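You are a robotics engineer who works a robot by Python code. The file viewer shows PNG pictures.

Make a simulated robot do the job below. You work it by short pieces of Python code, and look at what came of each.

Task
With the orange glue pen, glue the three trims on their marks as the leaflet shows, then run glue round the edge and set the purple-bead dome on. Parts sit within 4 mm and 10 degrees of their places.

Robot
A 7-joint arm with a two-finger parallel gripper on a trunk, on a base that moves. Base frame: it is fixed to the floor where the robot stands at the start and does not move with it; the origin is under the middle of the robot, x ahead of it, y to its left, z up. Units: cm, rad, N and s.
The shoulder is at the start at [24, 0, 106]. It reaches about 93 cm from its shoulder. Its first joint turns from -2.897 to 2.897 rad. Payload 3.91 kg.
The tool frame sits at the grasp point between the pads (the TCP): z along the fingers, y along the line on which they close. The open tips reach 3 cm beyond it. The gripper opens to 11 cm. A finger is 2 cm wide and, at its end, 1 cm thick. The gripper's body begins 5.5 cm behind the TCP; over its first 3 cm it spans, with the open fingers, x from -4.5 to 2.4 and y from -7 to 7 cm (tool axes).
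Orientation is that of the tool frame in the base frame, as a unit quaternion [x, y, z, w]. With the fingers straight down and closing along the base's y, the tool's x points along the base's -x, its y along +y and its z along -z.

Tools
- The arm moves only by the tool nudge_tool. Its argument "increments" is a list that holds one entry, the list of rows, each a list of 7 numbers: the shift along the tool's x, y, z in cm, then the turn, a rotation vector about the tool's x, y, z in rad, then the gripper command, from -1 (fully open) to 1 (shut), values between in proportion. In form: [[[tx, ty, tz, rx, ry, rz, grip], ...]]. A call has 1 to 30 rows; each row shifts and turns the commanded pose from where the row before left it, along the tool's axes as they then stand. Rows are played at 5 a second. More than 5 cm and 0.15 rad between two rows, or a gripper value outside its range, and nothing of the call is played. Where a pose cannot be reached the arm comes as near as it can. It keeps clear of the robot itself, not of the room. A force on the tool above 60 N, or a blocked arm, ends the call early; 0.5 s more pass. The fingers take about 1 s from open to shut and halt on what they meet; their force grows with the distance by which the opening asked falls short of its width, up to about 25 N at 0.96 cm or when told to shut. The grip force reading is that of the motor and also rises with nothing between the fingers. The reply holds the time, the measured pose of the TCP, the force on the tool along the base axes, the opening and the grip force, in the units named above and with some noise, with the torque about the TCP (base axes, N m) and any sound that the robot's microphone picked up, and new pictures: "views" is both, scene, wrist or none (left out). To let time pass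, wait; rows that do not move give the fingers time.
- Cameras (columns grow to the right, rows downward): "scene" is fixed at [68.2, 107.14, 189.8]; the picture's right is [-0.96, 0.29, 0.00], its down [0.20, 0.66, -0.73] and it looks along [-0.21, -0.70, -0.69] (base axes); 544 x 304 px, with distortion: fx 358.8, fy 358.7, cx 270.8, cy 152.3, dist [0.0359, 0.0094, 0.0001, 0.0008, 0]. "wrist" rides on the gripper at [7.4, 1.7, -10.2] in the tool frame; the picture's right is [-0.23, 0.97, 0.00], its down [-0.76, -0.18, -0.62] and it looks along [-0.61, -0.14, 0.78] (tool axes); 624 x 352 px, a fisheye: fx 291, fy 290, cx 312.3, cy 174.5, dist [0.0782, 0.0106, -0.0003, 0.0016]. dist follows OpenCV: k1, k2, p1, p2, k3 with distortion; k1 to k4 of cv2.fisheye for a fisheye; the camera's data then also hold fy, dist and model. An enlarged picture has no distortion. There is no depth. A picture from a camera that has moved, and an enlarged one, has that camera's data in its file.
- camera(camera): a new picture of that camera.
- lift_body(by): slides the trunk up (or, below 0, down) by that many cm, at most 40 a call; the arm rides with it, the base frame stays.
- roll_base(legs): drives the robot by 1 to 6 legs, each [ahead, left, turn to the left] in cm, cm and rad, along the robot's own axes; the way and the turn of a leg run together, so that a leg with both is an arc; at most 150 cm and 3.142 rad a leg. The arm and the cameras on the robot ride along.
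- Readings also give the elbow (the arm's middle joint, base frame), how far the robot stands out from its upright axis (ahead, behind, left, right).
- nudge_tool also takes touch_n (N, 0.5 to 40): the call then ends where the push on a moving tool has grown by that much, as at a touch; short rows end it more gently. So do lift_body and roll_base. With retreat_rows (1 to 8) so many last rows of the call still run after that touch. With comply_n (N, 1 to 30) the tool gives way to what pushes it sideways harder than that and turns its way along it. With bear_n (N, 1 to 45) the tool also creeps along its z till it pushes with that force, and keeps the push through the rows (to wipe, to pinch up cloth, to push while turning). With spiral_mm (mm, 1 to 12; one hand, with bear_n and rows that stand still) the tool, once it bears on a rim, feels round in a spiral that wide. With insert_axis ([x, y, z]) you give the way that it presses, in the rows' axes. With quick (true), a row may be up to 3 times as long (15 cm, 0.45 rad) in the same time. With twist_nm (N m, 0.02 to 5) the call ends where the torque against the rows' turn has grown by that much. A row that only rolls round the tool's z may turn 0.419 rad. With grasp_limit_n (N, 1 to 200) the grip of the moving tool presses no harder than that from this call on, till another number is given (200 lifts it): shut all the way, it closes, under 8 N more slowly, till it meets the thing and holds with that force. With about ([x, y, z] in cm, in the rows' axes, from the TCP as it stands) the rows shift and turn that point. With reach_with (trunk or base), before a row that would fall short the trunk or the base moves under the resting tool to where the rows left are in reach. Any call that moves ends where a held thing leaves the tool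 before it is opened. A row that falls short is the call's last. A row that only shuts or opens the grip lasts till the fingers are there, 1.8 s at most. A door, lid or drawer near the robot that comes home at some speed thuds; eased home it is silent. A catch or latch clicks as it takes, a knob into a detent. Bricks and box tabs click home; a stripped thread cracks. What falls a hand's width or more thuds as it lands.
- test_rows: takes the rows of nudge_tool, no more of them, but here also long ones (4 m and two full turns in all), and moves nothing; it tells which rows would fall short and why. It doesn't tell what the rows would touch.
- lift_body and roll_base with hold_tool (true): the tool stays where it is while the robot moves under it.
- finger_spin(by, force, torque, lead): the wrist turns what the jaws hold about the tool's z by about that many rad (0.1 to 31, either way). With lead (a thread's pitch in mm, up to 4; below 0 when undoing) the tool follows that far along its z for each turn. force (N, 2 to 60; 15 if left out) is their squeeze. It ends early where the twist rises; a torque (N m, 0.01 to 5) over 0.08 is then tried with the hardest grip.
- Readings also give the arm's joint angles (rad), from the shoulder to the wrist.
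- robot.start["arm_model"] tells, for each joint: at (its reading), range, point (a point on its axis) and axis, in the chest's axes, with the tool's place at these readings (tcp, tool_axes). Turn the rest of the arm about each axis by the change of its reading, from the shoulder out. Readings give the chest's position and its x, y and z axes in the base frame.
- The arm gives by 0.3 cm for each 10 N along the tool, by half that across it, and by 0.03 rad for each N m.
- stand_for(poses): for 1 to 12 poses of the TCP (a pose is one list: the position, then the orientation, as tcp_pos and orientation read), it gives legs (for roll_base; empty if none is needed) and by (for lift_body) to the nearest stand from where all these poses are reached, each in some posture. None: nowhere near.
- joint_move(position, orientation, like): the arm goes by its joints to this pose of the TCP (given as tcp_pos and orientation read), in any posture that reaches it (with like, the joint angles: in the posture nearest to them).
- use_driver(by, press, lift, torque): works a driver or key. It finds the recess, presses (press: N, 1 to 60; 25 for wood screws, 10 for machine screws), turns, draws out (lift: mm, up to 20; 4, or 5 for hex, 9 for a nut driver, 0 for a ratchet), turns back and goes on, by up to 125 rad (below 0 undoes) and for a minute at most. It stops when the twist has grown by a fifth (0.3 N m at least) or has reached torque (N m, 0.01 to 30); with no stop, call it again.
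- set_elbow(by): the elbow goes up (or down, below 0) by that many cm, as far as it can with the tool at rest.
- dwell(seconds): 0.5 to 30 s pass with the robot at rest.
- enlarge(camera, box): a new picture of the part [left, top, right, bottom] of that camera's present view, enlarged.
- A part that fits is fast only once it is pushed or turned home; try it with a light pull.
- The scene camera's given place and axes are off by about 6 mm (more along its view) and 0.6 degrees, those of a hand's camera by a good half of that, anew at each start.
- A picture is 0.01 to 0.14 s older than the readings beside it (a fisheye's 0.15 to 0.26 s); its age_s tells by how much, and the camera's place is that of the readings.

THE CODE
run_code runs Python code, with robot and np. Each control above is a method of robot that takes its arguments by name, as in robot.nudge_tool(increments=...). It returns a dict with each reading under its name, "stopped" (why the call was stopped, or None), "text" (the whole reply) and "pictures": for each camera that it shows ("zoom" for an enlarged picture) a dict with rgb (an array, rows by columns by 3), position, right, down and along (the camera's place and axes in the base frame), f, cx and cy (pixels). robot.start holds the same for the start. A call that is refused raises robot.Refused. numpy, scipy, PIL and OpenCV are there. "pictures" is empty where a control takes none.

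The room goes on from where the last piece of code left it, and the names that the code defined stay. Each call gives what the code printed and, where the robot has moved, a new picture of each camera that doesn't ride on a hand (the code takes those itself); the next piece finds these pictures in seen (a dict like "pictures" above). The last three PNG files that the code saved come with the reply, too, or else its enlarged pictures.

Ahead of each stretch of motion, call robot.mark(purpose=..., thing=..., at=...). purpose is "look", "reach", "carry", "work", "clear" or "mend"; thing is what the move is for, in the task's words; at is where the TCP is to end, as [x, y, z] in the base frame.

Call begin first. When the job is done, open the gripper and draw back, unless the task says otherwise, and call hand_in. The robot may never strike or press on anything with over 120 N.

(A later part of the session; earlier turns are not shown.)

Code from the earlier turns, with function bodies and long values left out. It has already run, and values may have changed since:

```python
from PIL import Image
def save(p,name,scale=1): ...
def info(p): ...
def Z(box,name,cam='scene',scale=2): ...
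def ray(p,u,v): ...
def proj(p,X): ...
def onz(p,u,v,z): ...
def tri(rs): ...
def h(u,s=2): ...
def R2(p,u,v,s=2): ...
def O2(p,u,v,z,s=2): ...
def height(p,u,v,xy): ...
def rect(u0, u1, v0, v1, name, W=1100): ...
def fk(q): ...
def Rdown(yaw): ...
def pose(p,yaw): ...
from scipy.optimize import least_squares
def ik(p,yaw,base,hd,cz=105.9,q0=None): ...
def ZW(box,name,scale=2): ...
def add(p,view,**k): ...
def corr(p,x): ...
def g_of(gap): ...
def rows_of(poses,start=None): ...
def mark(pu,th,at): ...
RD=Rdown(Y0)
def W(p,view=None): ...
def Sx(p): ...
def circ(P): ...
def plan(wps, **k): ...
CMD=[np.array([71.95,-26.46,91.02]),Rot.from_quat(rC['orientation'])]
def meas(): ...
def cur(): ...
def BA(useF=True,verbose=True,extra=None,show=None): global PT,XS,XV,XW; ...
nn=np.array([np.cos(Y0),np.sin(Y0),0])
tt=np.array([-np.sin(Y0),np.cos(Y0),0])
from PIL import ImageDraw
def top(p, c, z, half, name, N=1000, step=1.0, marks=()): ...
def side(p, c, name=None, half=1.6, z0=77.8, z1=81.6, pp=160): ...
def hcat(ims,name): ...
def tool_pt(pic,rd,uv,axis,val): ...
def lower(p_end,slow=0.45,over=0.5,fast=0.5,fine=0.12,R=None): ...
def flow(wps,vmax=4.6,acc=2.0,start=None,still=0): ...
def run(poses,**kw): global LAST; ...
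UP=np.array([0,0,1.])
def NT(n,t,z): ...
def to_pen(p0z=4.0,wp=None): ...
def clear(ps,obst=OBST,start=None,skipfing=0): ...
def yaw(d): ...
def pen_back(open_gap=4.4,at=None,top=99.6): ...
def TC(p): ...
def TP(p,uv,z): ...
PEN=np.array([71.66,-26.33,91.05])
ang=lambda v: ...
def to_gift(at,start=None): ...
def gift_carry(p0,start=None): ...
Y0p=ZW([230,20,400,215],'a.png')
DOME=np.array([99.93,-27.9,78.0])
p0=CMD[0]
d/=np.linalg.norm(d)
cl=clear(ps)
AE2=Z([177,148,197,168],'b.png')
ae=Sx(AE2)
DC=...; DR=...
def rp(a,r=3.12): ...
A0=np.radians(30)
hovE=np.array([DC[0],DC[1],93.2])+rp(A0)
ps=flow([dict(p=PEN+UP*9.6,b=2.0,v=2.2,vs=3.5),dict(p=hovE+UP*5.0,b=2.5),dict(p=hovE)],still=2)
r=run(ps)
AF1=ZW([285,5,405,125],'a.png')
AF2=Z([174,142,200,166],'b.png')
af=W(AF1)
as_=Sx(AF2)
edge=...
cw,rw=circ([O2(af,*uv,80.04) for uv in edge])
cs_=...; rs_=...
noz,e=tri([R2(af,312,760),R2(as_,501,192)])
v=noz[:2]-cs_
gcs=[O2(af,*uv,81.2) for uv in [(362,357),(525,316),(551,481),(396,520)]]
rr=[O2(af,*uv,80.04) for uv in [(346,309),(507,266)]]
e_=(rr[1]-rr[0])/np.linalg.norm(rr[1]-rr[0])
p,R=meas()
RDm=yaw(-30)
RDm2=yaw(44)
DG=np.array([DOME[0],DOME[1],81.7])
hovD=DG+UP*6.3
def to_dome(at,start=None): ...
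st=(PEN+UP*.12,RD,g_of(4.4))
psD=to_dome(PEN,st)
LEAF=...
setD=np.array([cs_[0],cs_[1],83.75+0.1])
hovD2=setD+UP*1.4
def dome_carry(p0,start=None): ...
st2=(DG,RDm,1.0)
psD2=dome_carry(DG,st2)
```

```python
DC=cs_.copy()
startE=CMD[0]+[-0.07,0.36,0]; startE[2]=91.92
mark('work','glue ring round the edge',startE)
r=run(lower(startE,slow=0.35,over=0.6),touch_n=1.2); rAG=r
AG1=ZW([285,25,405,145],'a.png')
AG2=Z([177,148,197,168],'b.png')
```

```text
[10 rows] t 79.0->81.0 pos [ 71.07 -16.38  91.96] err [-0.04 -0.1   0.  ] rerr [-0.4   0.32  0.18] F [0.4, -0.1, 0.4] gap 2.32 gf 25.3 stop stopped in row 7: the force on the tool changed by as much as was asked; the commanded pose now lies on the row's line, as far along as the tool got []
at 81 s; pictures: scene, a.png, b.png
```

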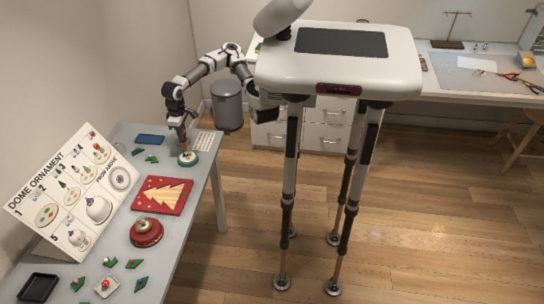

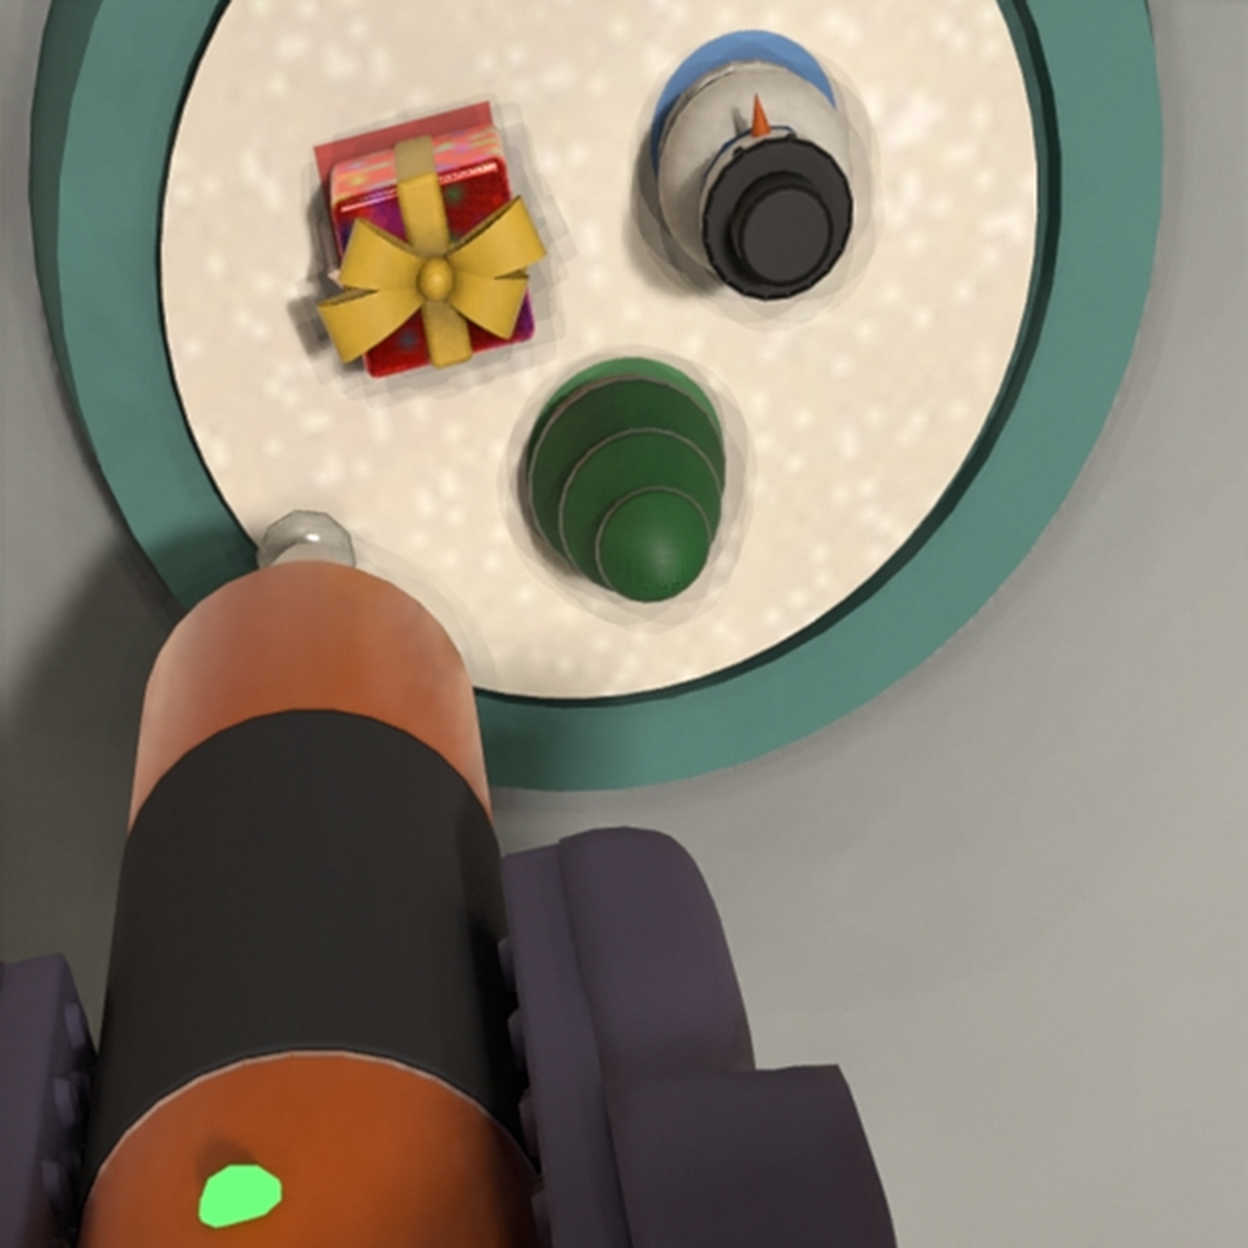

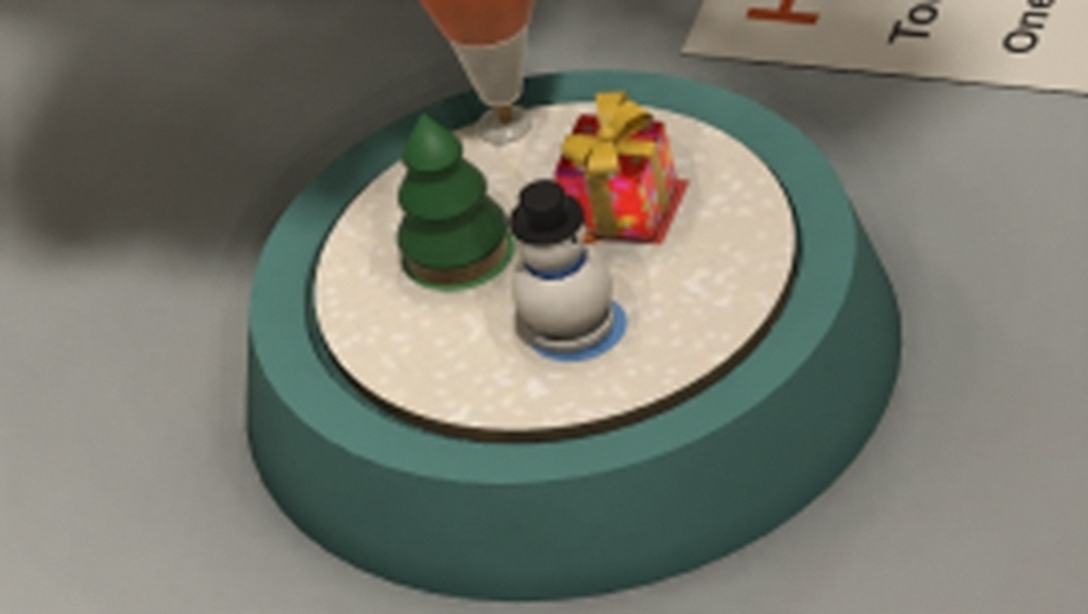

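```python
ag=W(AG1)
cw,rw=circ([O2(ag,*uv,80.04) for uv in [(162,260),(185,80),(232,0),(997,0),(1037,180),(985,430),(860,600),(580,698),(200,470)]]); blob=O2(ag,307,558,80.07)
v=np.r_[blob[:2]-cw,0]; a0=np.arctan2(v@nn,-v@tt); print(rw,np.linalg.norm(v),np.degrees(a0))
RC=CMD[0]-v+np.array([0.02,0.03,0])   # ring centre for the commanded TCP
RR=3.12
angs=a0+np.radians([10,26,43,60,77,90])
ps=[(RC+rp(a,RR),RD,1.0) for a in angs]
mark('work','glue ring round the edge',ps[-1][0])
r=run(ps,bear_n=1.2); rAH=r; print(r['text'])
AH1=ZW([235,5,385,125],'a.png')
AH2=Z([177,148,197,168],'b.png')
```

```text
3.4175488606053124 3.1149857616006456 30.82941128101346
[6 rows] t 81.0->82.6 pos [ 73.95 -12.8   91.85] err [ 0.03  0.03 -0.11] rerr [-0.53  0.24  0.4 ] F [-0.2, 0.4, -0.1] gap 2.32 gf 25.3 stop None []
time_s: 82.6
tcp_pos: [73.95, -12.8, 91.85]
orientation: [0.213, 0.977, -0.005, -0.001]
force: [-0.2, 0.4, -0.1]
moment: [0.02, 0.0, 0.03]
finger_gap: 2.32
finger_force: 25.3
joint angles: [0.942, 1.742, -1.449, 2.244, -1.363, 1.569, -1.831]
elbow: [48.18, -38.19, 111.99]
joints allow a turn about the tool's z of: [4.887, -1.222]
trunk travel left (down, up): [-57.0, 11.2]
robot x, y, heading: [16.46, 5.87, -0.434]
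stands out: [64.7, 34.0, 34.0, 34.0]
chest position: [29.0, 0.0, 105.58]
chest axes: [[0.9079, -0.4193, 0.0], [0.4193, 0.9079, -0.0001], [0.0, 0.0001, 1.0]]
at 83 s; pictures: scene, a.png, b.png
```

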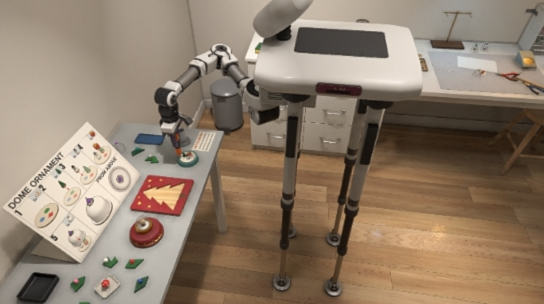

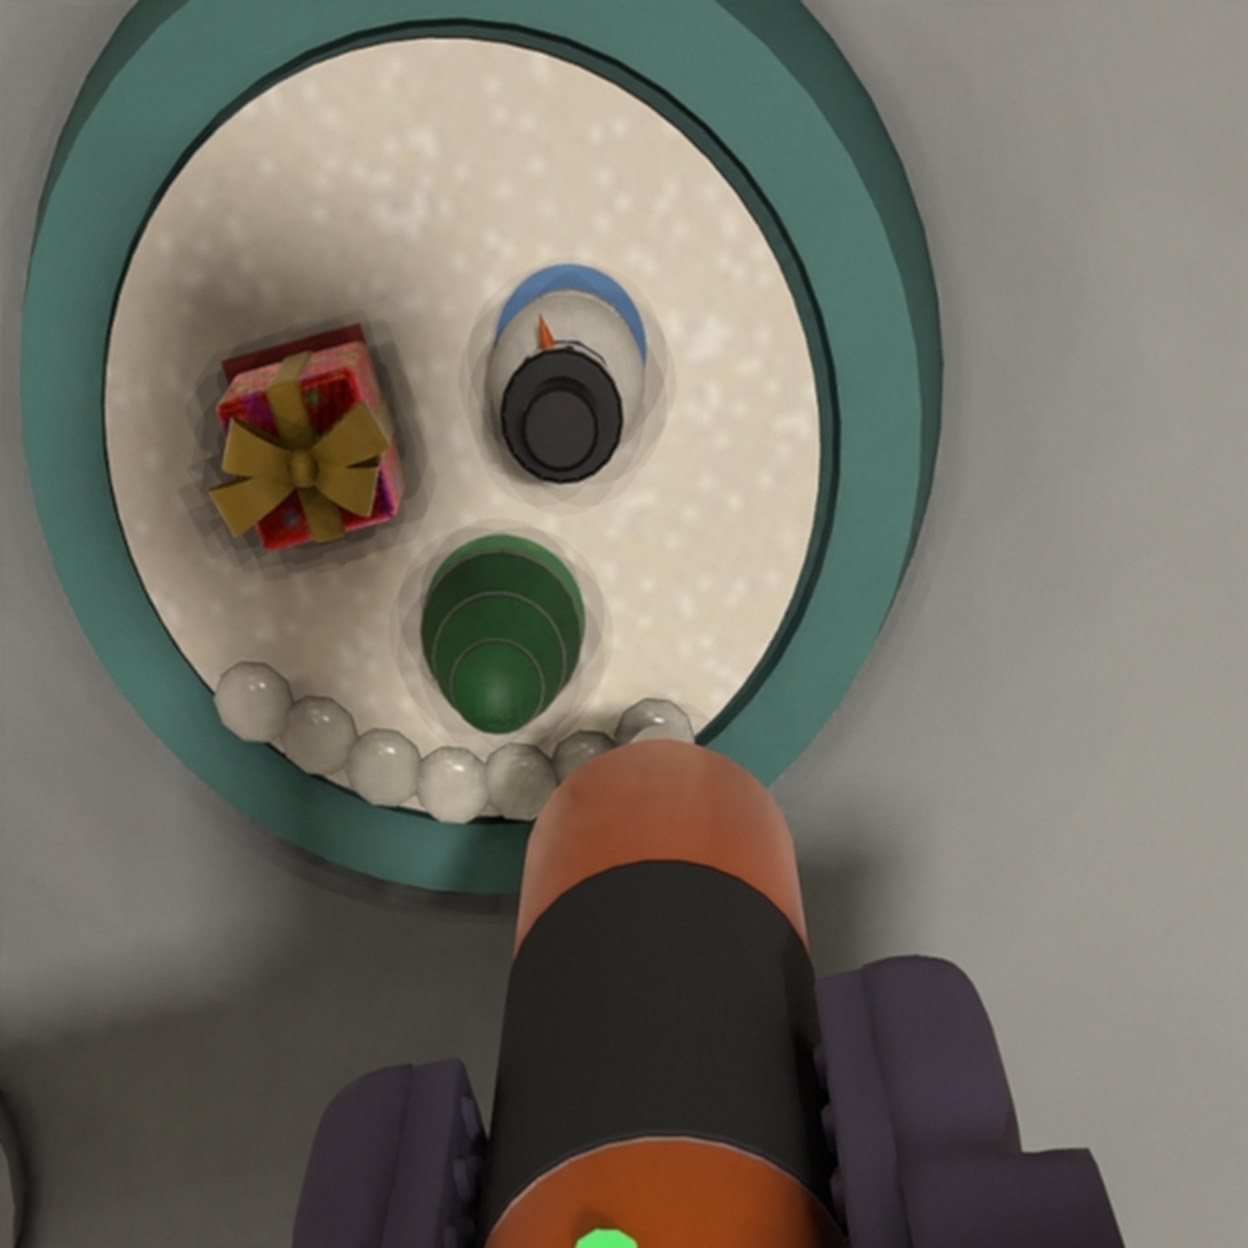

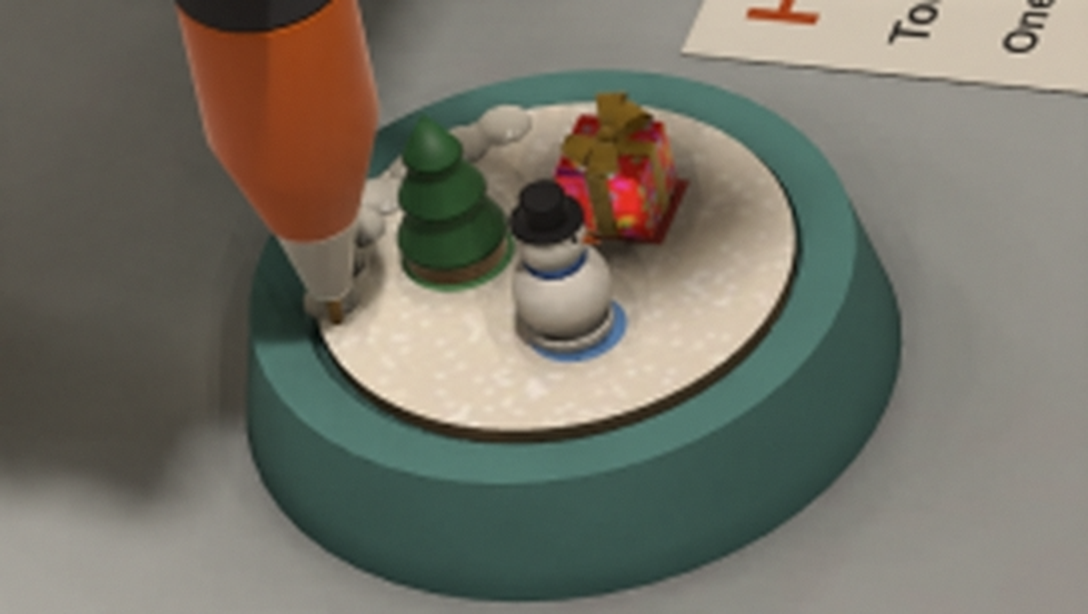

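```python
ah=W(AH1)
cw,rw=circ([O2(ah,*uv,80.04) for uv in [(106,410),(140,232),(260,97),(445,38),(660,120),(785,285),(820,450),(790,612),(720,715),(150,590)]]); print(rw)
rs=[]
for uv in [(253,701),(319,735),(384,767),(452,784),(521,781),(588,766),(655,736)]:
    v=np.r_[O2(ah,*uv,80.07)[:2]-cw,0]; rs.append(np.linalg.norm(v)); print(round(np.linalg.norm(v),2),round(np.degrees(np.arctan2(v@nn,-v@tt)),1))
assert 2.95<np.mean(rs[-3:])<3.25
RCz=RC.copy(); RCz[2]=CMD[0][2]
a1=a0+np.radians(90)
angs=a1+np.radians(np.r_[12+18*np.arange(15),274])
corr_=-(np.mean(rs[-3:])-3.08)*0.6; print(corr_)
ps=[(RCz+rp(a,RR)+rp(np.radians(110),corr_),RD,1.0) for a in angs]
mark('work','glue ring round the edge',ps[-1][0])
r=run(ps,bear_n=1.2); rAI=r
AI1=ZW([285,5,425,145],'a.png')
AI2=Z([177,148,197,168],'b.png')
AI3=Z([108,136,130,158],'c.png')
```

```text
3.399391442416567
3.15 30.8
3.01 44.1
3.02 57.9
3.04 71.5
3.03 85.2
3.06 98.7
3.12 112.8
0.00700339901884055
[16 rows] t 82.6->86.2 pos [ 71.41 -16.27  91.85] err [ 0.05 -0.05 -0.11] rerr [-0.44  0.68  0.18] F [-2.0, 0.4, 4.2] gap 2.31 gf 25.6 stop None []
at 86 s; pictures: scene, a.png, b.png, c.png
```

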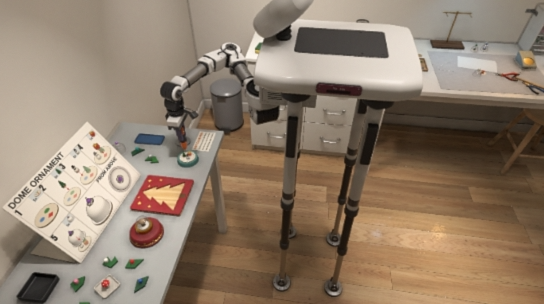

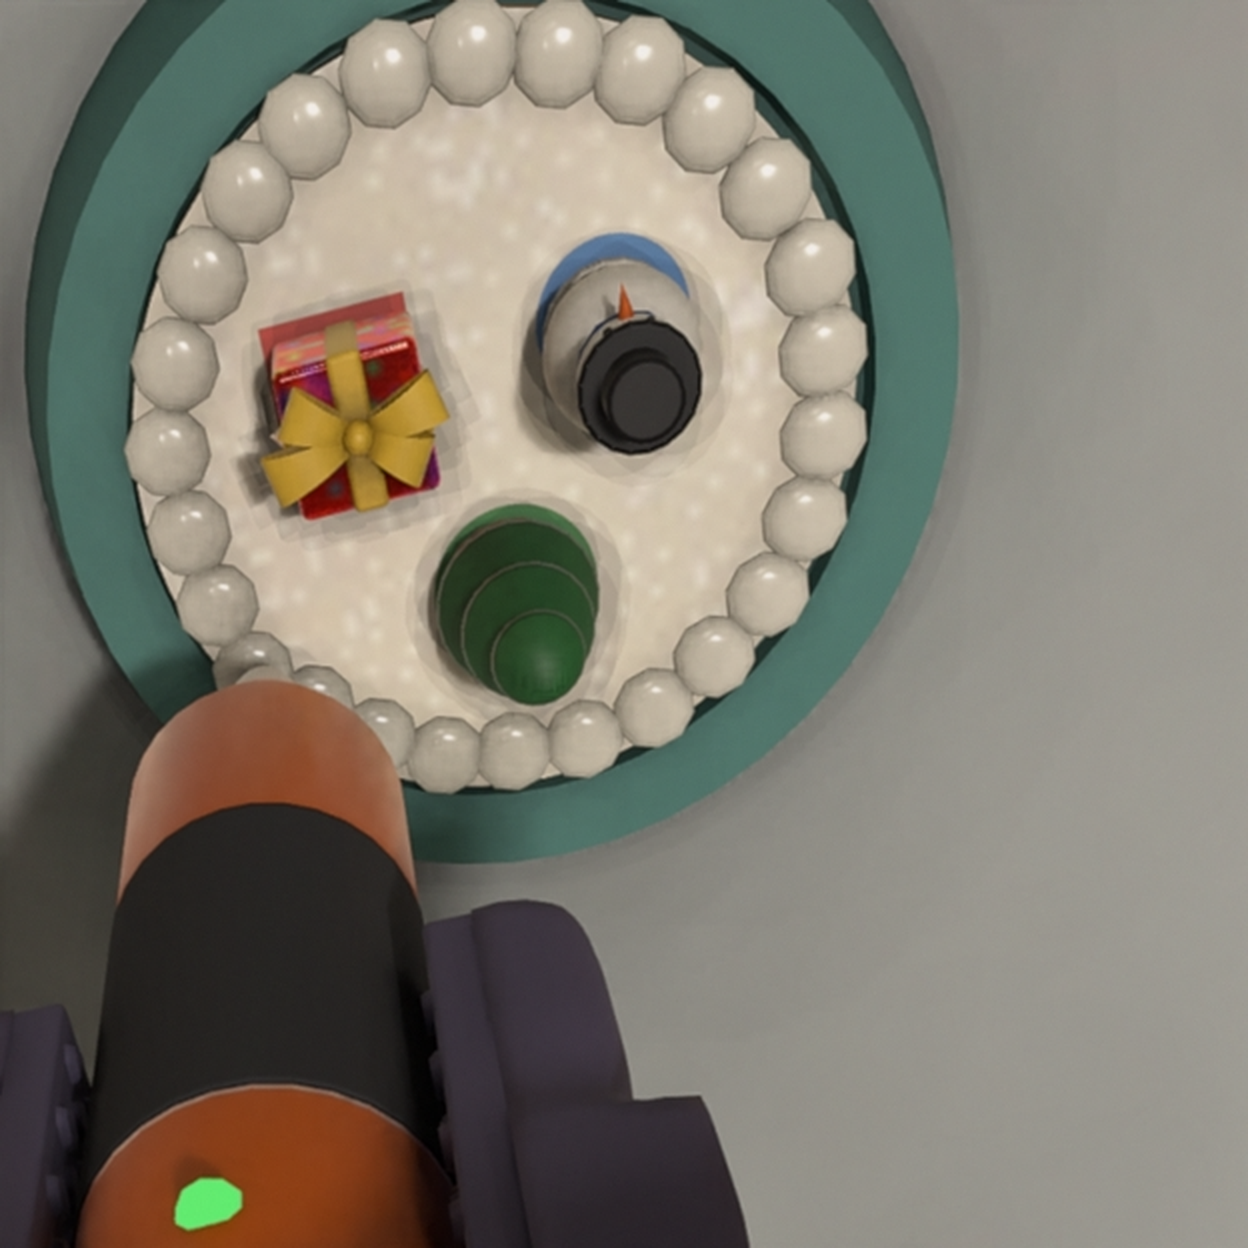

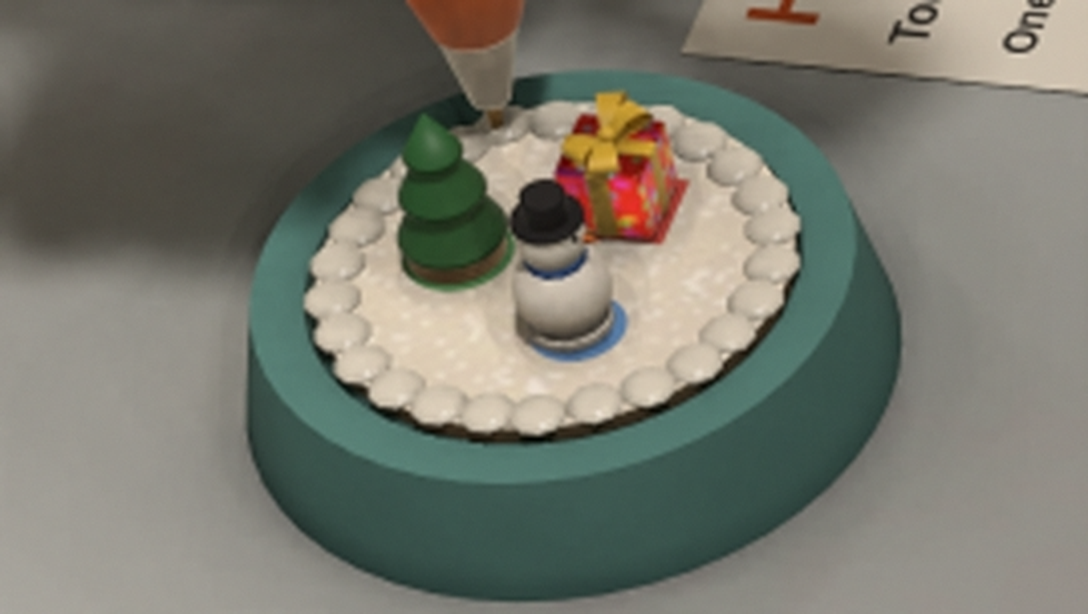

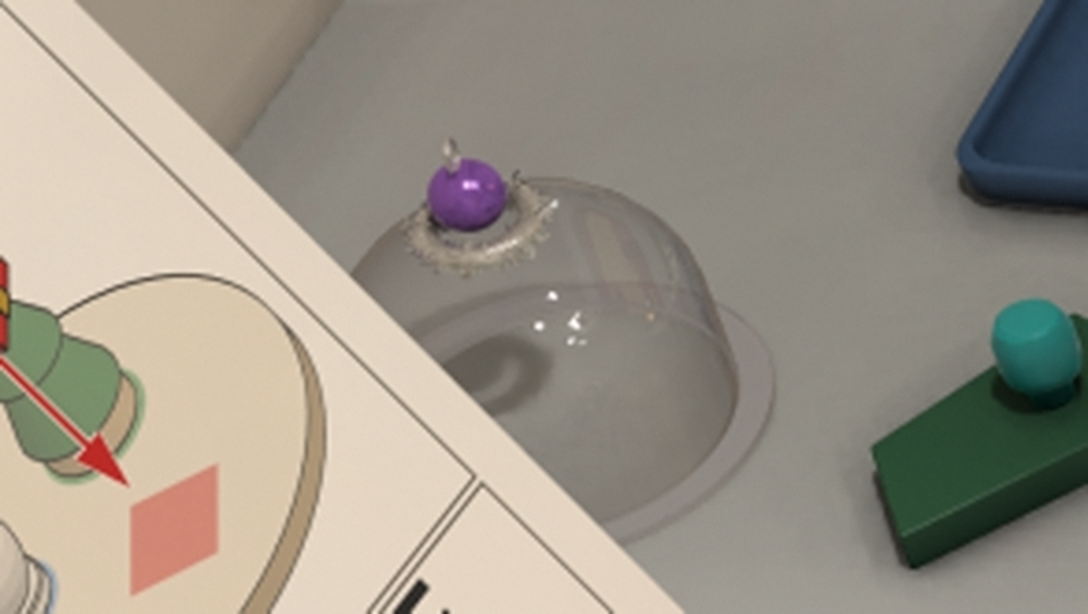

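```python
CMD[0]=np.array([CMD[0][0],CMD[0][1],91.78])
at=PEN+[0.06,0.0,0.14]
mark('carry','orange glue pen',at)
r=run(pen_back(at=at))
AJ0=ZW([230,20,400,215],'a.png')
ok=(r['stopped'] is None) and abs(r['force'][2])<5 and r['finger_gap']>3.5
if ok:
    mark('reach','purple-bead dome',hovD)
    ps=to_dome(at); r=run(ps+[ps[-1]]); rAJ=r
    AJ1=ZW([235,15,395,175],'b.png')
    AJ2=Z([104,128,134,158],'c.png')
```

```text
[10 rows] t 86.2->88.9 pos [ 71.81 -26.38  91.35] err [ 0.09 -0.05  0.04] rerr [-0.2   0.16  0.18] F [-0.7, 1.1, 0.0] gap 4.41 gf 0.0 stop None []
[10 rows] t 88.9->91.2 pos [100.12 -27.77  88.14] err [0.19 0.13 0.14] rerr [-0.3   0.41  0.49] F [-0.4, -0.5, -0.5] gap 8.22 gf 0.2 stop None []
at 91 s; pictures: scene, a.png, b.png, c.png
```

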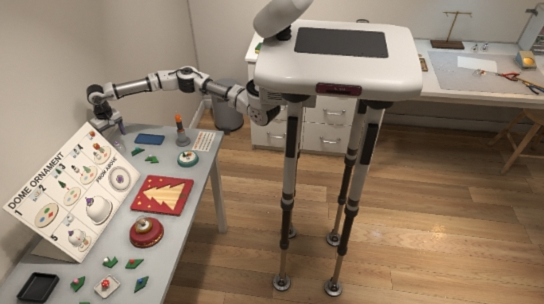

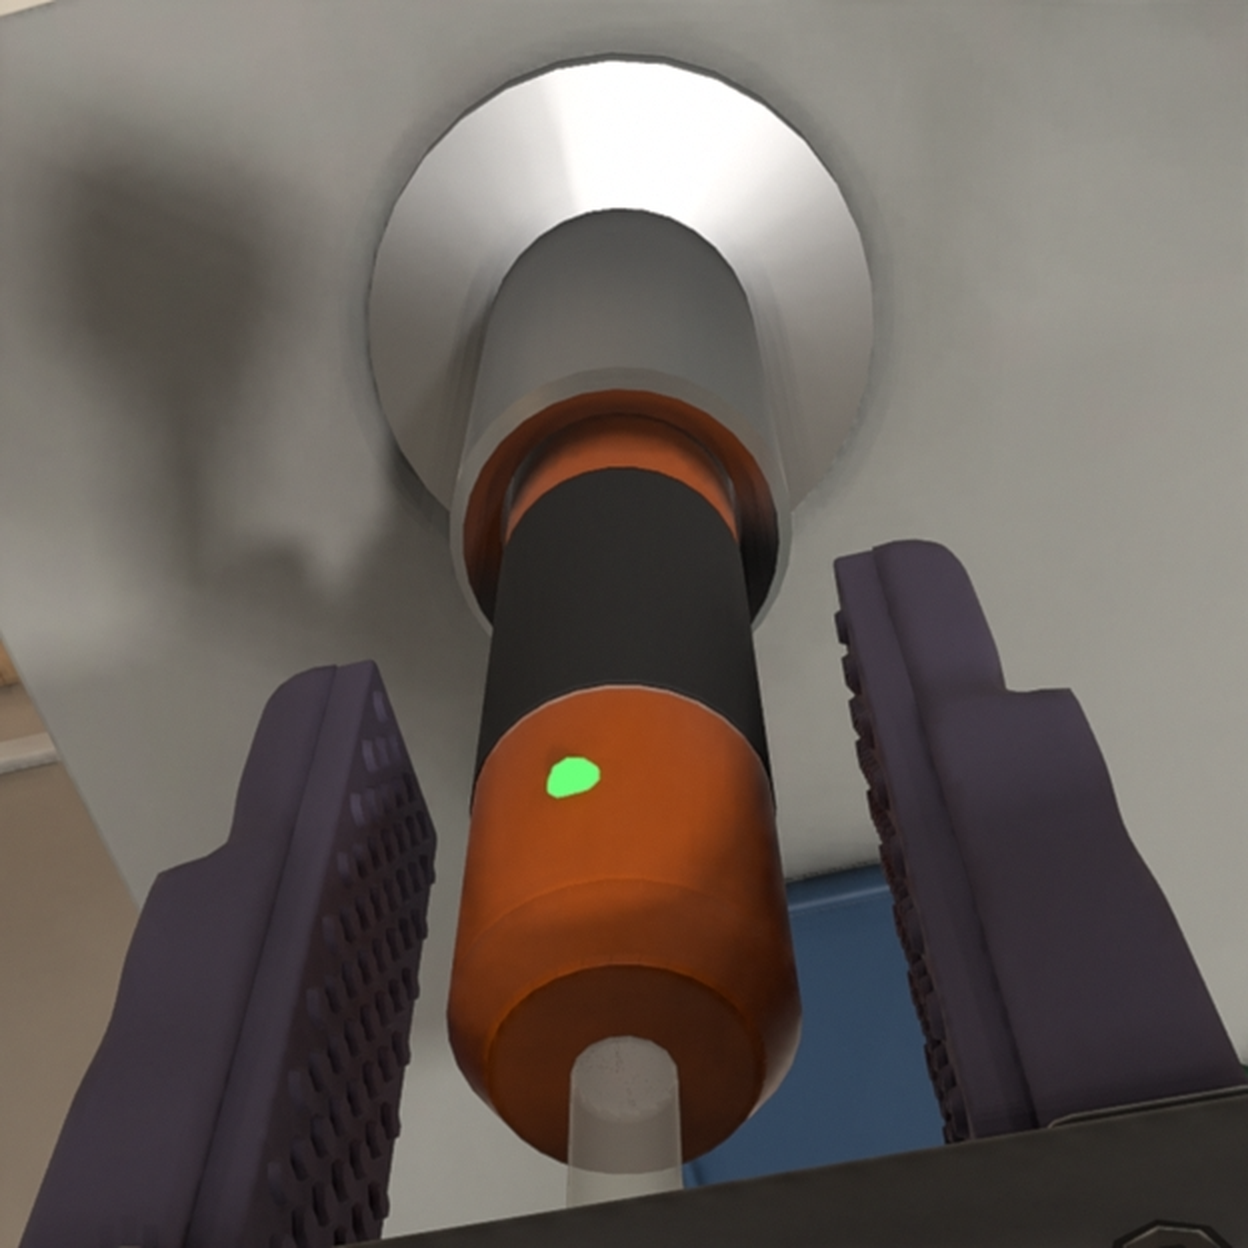

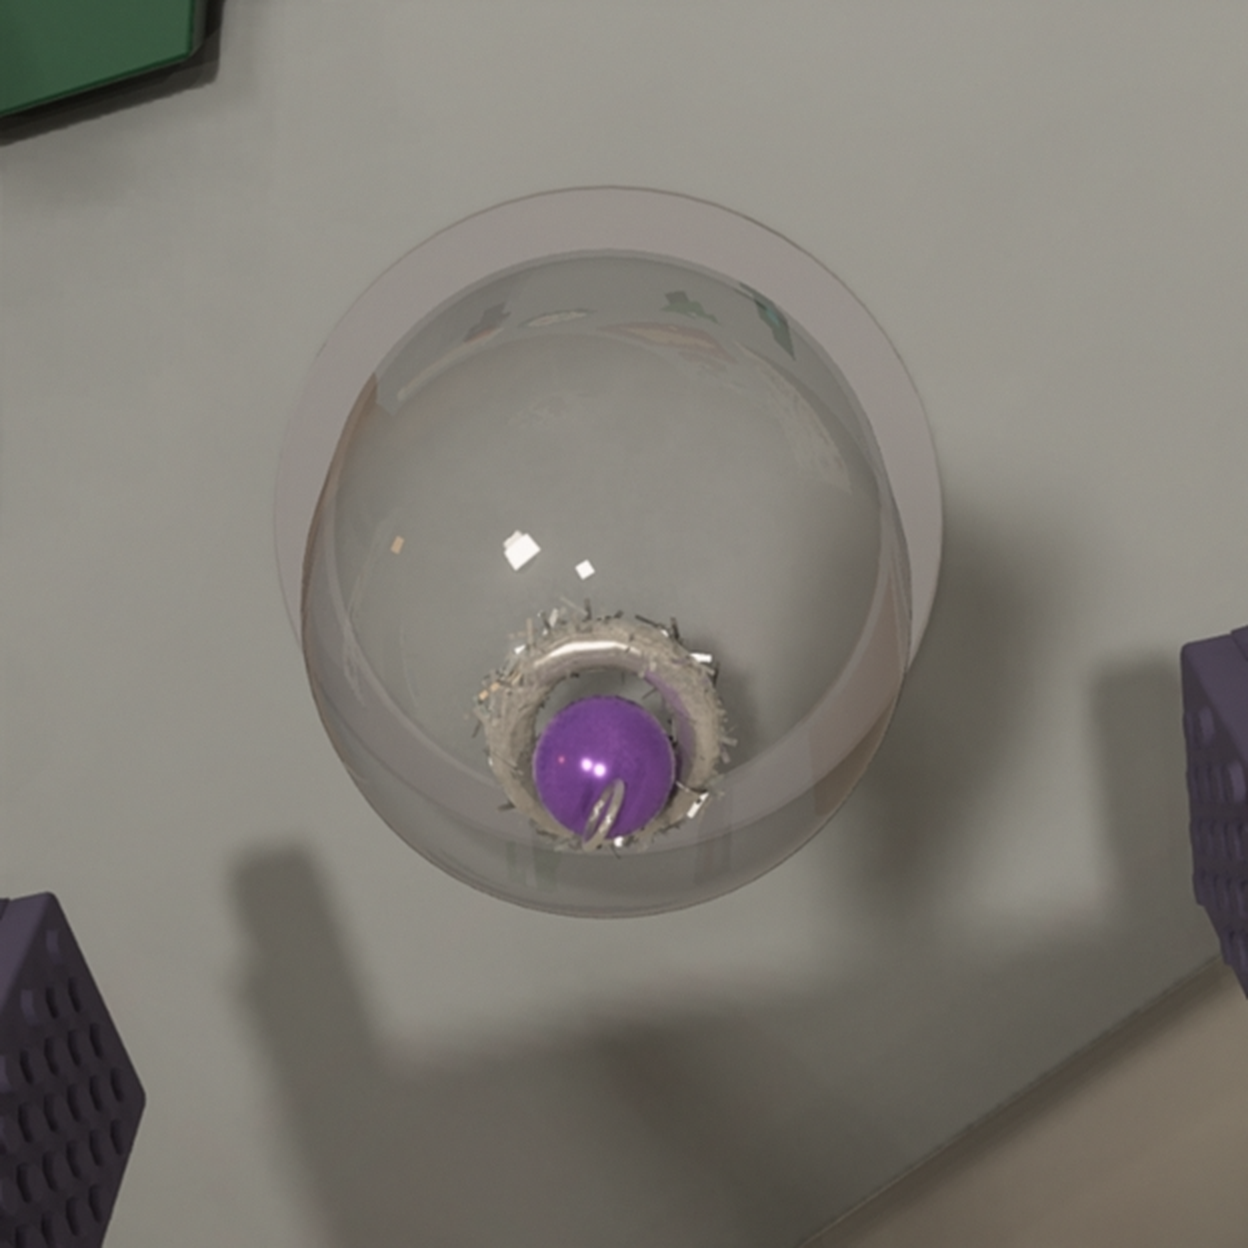

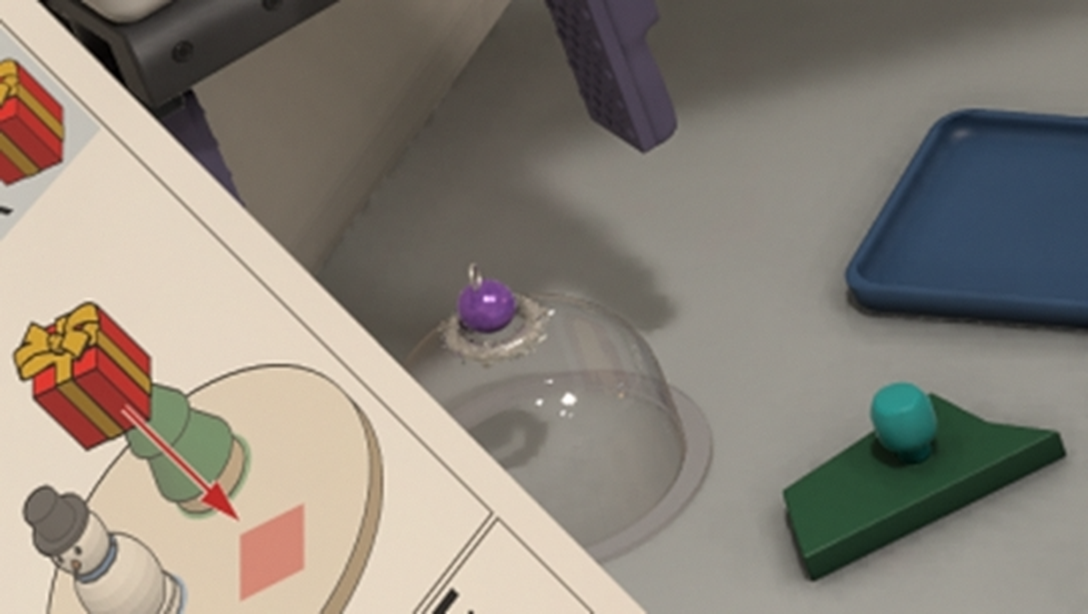

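```python
p,R=meas(); hz=88.1-78.05
cd,rd=circ([TP(AJ1,uv,hz) for uv in [(274,510),(320,350),(440,232),(608,186),(770,228),(890,355),(943,520),(925,635),(292,630)]]); print(cd,rd,'bead',TP(AJ1,(604,767),88.1-83.16))
l1,l2=TP(AJ1,(622,786),88.1-83.95),TP(AJ1,(586,842),88.1-83.95); lw=R.apply(l2-l1); print('loop heading',ang(lw),np.linalg.norm(lw))
assert np.linalg.norm(cd)<0.6
DG=CMD[0]+RDm.apply([cd[0],cd[1],0])*0.9; DG[2]=81.65
mark('reach','purple-bead dome',DG)
ps=flow([dict(p=DG,g=g_of(7.3),v=0.3)],vmax=3.2)
r=run(ps+[(ps[-1][0],RDm,g_of(5.15))]); rAK=r
AK1=ZW([215,40,415,215],'a.png')
```

```text
[-0.06 -0.11] 3.3977929206790964 bead [ 0.05 -0.11  4.94]
loop heading -98.21067658116952 0.5634905292482875
[5 rows] t 91.2->93.2 pos [100.05 -27.99  81.65] err [0.17 0.01 0.  ] rerr [-0.41 -0.04  0.59] F [0.7, -0.3, -0.5] gap 5.57 gf 11.8 stop None []
at 93 s; pictures: scene, a.png
```

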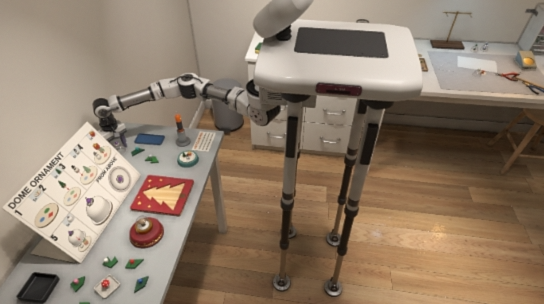

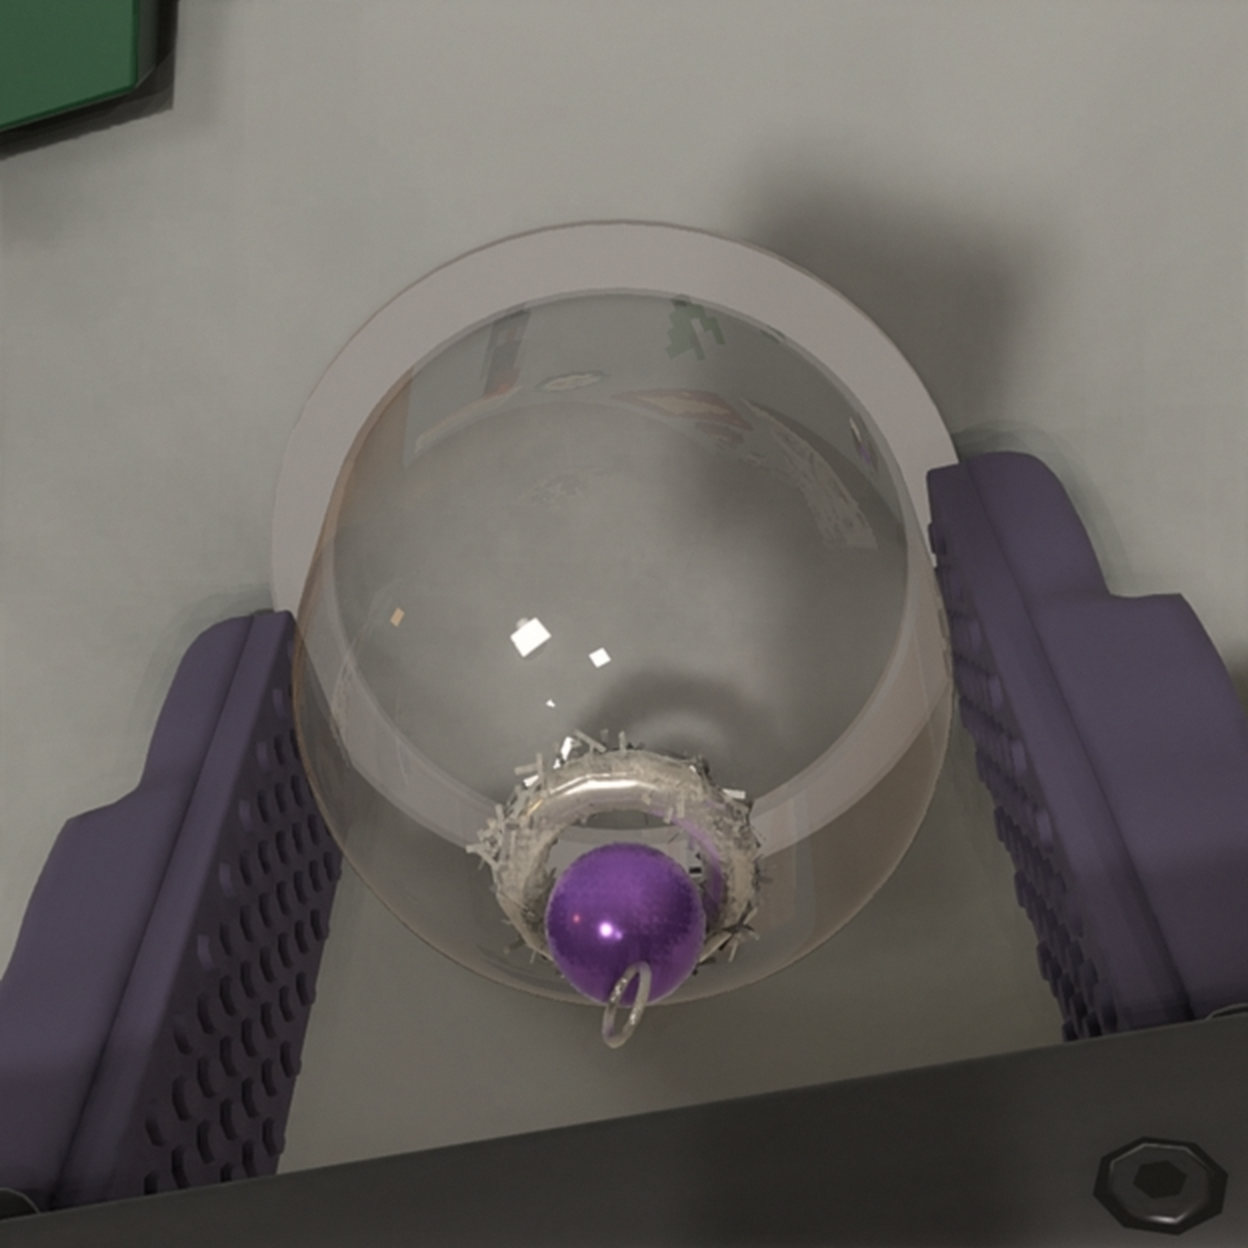

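```python
cd,rd=circ([TP(AK1,uv,3.62) for uv in [(273,560),(300,415),(420,283),(620,221),(790,262),(900,358),(955,455)]]); print('dome in hand',cd,rd)
RDm2=yaw(43.5)
setD=np.array([DC[0]-0.03,DC[1],83.8])-RDm2.apply([cd[0],cd[1],0]); hovD2=setD+UP*1.35
ps=dome_carry(CMD[0]); print(len(ps),min(clear(ps)),min(clear(ps,LEAF)))
mark('carry','purple-bead dome',hovD2)
r=run(ps); rAL=r
AL1=ZW([215,25,415,215],'a.png')
AL2=Z([174,142,200,168],'b.png')
```

```text
dome in hand [0.19 0.03] 3.2382801234940444
15 3.6 3.4
[15 rows] t 93.2->96.4 pos [ 71.12 -13.49  85.  ] err [ 0.05  0.04 -0.15] rerr [-0.06  0.34  0.5 ] F [0.0, -1.3, -0.7] gap 5.54 gf 10.7 stop None []
at 96 s; pictures: scene, a.png, b.png
```

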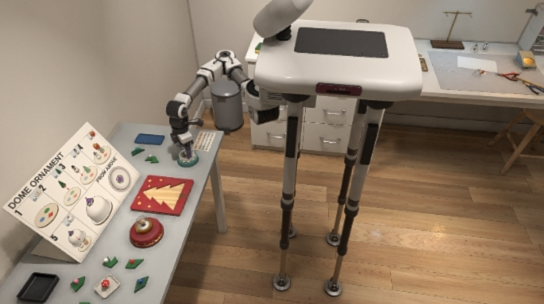

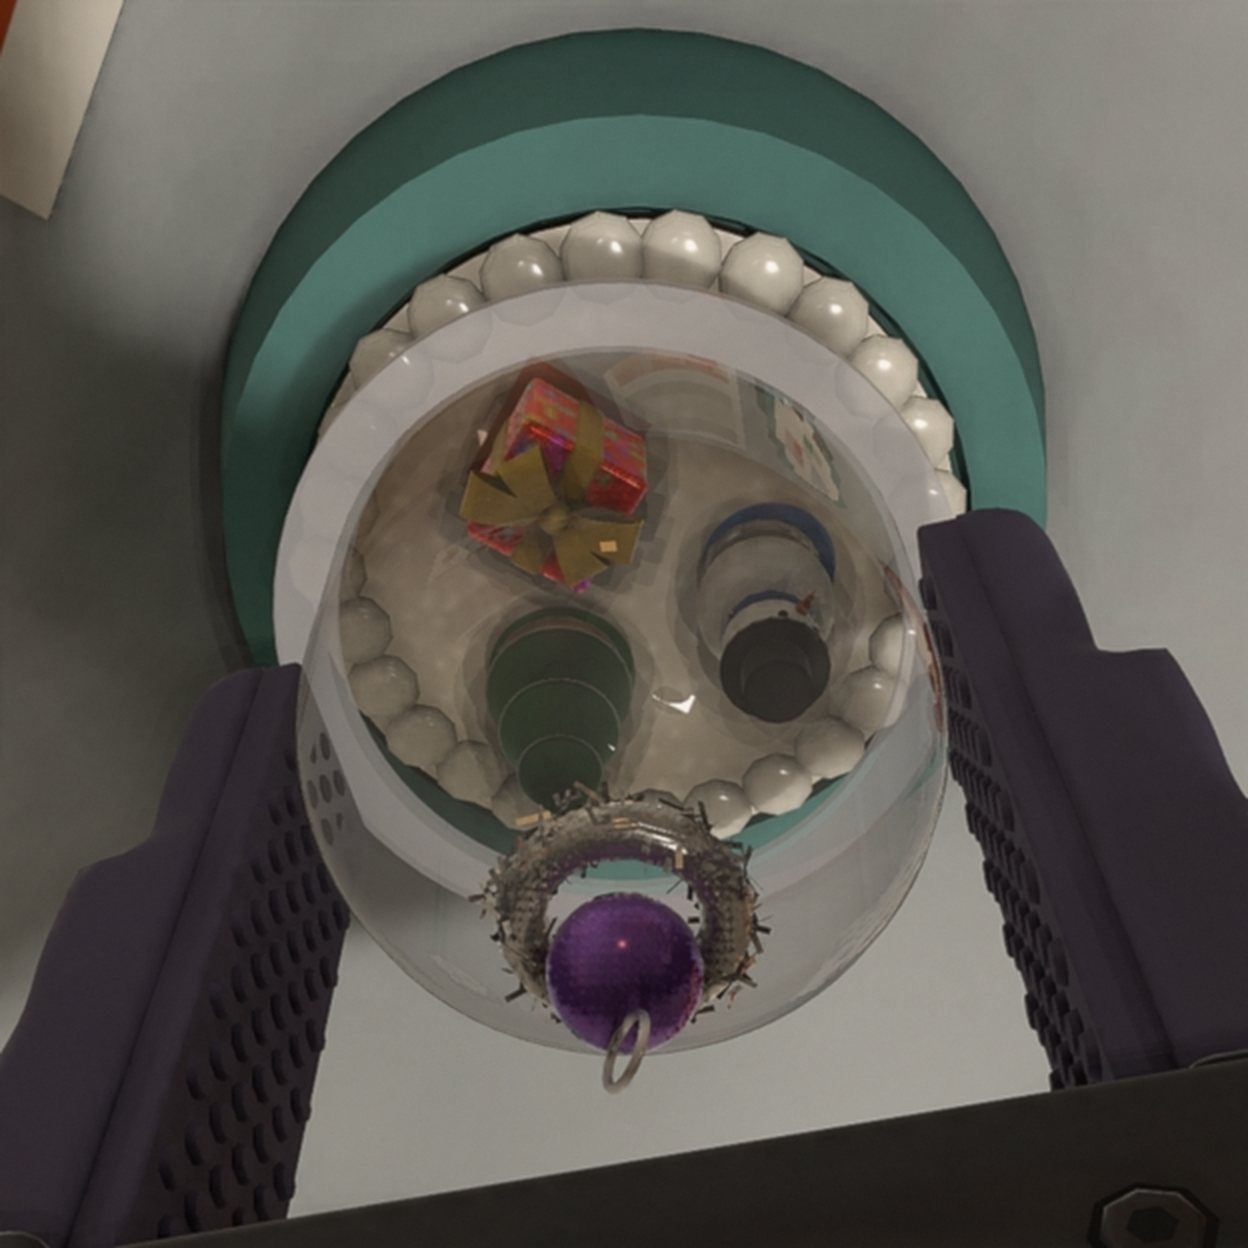

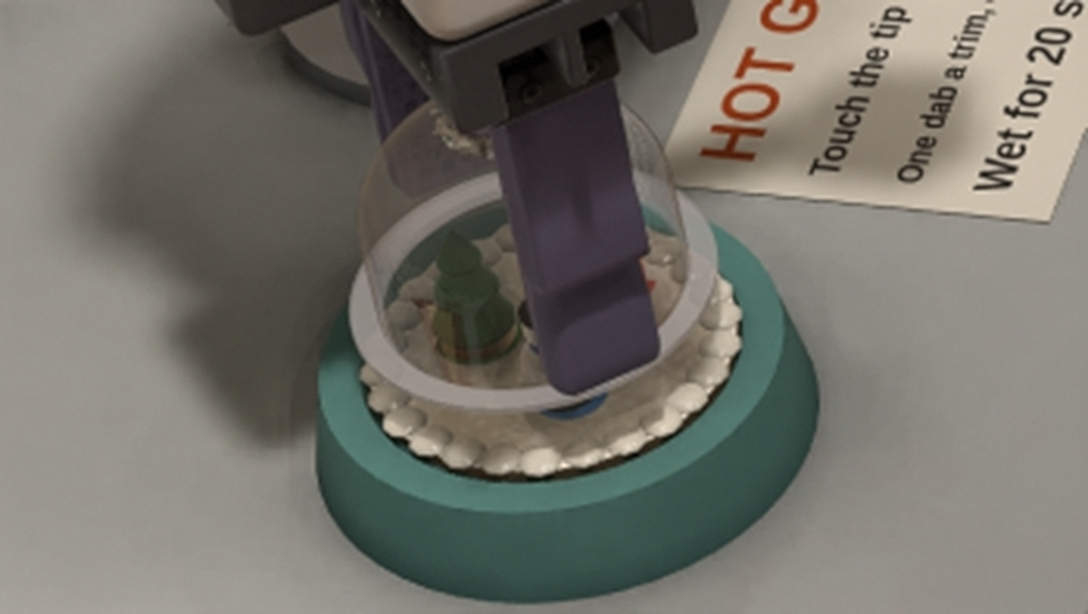

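```python
def fitc(pic,uvs,z0,r=None,c0=(0,0)):
    def f(x): 
        P=np.array([TP(pic,uv,x[2] if r else z0) for uv in uvs]); return np.linalg.norm(P[:,:2]-x[:2],axis=1)-(r if r else x[2])
    s=least_squares(f,[c0[0],c0[1],z0 if r else 3.3]); return s.x,np.abs(s.fun).max()
fl=[(273,620),(285,520),(330,432),(420,342),(520,294),(625,279),(730,295),(830,345),(905,418),(955,512)]
dk=[(318,438),(400,314),(476,258),(560,224),(640,217),(735,236),(820,276),(890,340),(966,505)]
hold=[(222,470),(250,300),(400,100),(635,29),(860,103),(1010,270),(1046,450)]
p,R=meas(); hz=p[2]-80.04
print('flange',fitc(AL1,fl,3.62),fitc(AL1,fl,3.62,3.39)); print('disc',fitc(AL1,dk,hz),fitc(AL1,dk,hz,3.40),hz)
print('bead',TP(AL1,(625,972),3.65-5.16), 'bead at pick',TP(AK1,(626,923),3.65-5.16))
# draw the fitted circles
def drawc(pic,cs,name,cam=None):
    im=Image.fromarray(pic['rgb']).resize((pic['rgb'].shape[1]*2,pic['rgb'].shape[0]*2),Image.LANCZOS); d=ImageDraw.Draw(im)
    for c,r_,col in cs:
        th_=np.linspace(0,6.283,90); X=np.array(c)+np.stack([np.cos(th_)*r_,np.sin(th_)*r_,0*th_],1); q=proj(cam or TC(pic),X)*2+.5
        for x,y in q: d.ellipse([x-1.2,y-1.2,x+1.2,y+1.2],fill=col)
    im.save(name)
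xf=fitc(AL1,fl,3.62,3.39)[0]; xd=fitc(AL1,dk,hz,3.40)[0]
drawc(AL1,[(xf,3.39,(255,0,0)),(xf-[0,0,.1],2.86,(255,255,0)),(xd,3.4,(0,255,255))],'a.png')
al=Sx(AL2)
for zz in (81.2,81.4,81.6): print(zz,circ([O2(al,*uv,zz) for uv in [(350,315),(380,372),(450,402),(530,409),(690,325),(718,265),(690,205),(400,228),(490,178)]]))
print(DC)
```

```text
flange (array([0.13, 0.03, 3.29]), np.float64(0.025243586316278765)) (array([-0.08, -0.01,  4.05]), np.float64(0.026028194060081056))
disc (array([0.19, 0.17, 3.35]), np.float64(0.03609089849688951)) (array([0.08, 0.15, 5.18]), np.float64(0.03676672940951331)) 4.959999999999994
bead [ 0.16  0.05 -1.51] bead at pick [ 0.16  0.05 -1.51]
81.2 (array([ 71.07, -13.87]), np.float64(3.3206024939206578))
81.4 (array([ 71.06, -13.64]), np.float64(3.314451033049072))
81.6 (array([ 71.06, -13.42]), np.float64(3.308299572176605))
[ 70.91 -13.56]
at 96 s; pictures: a.png
```

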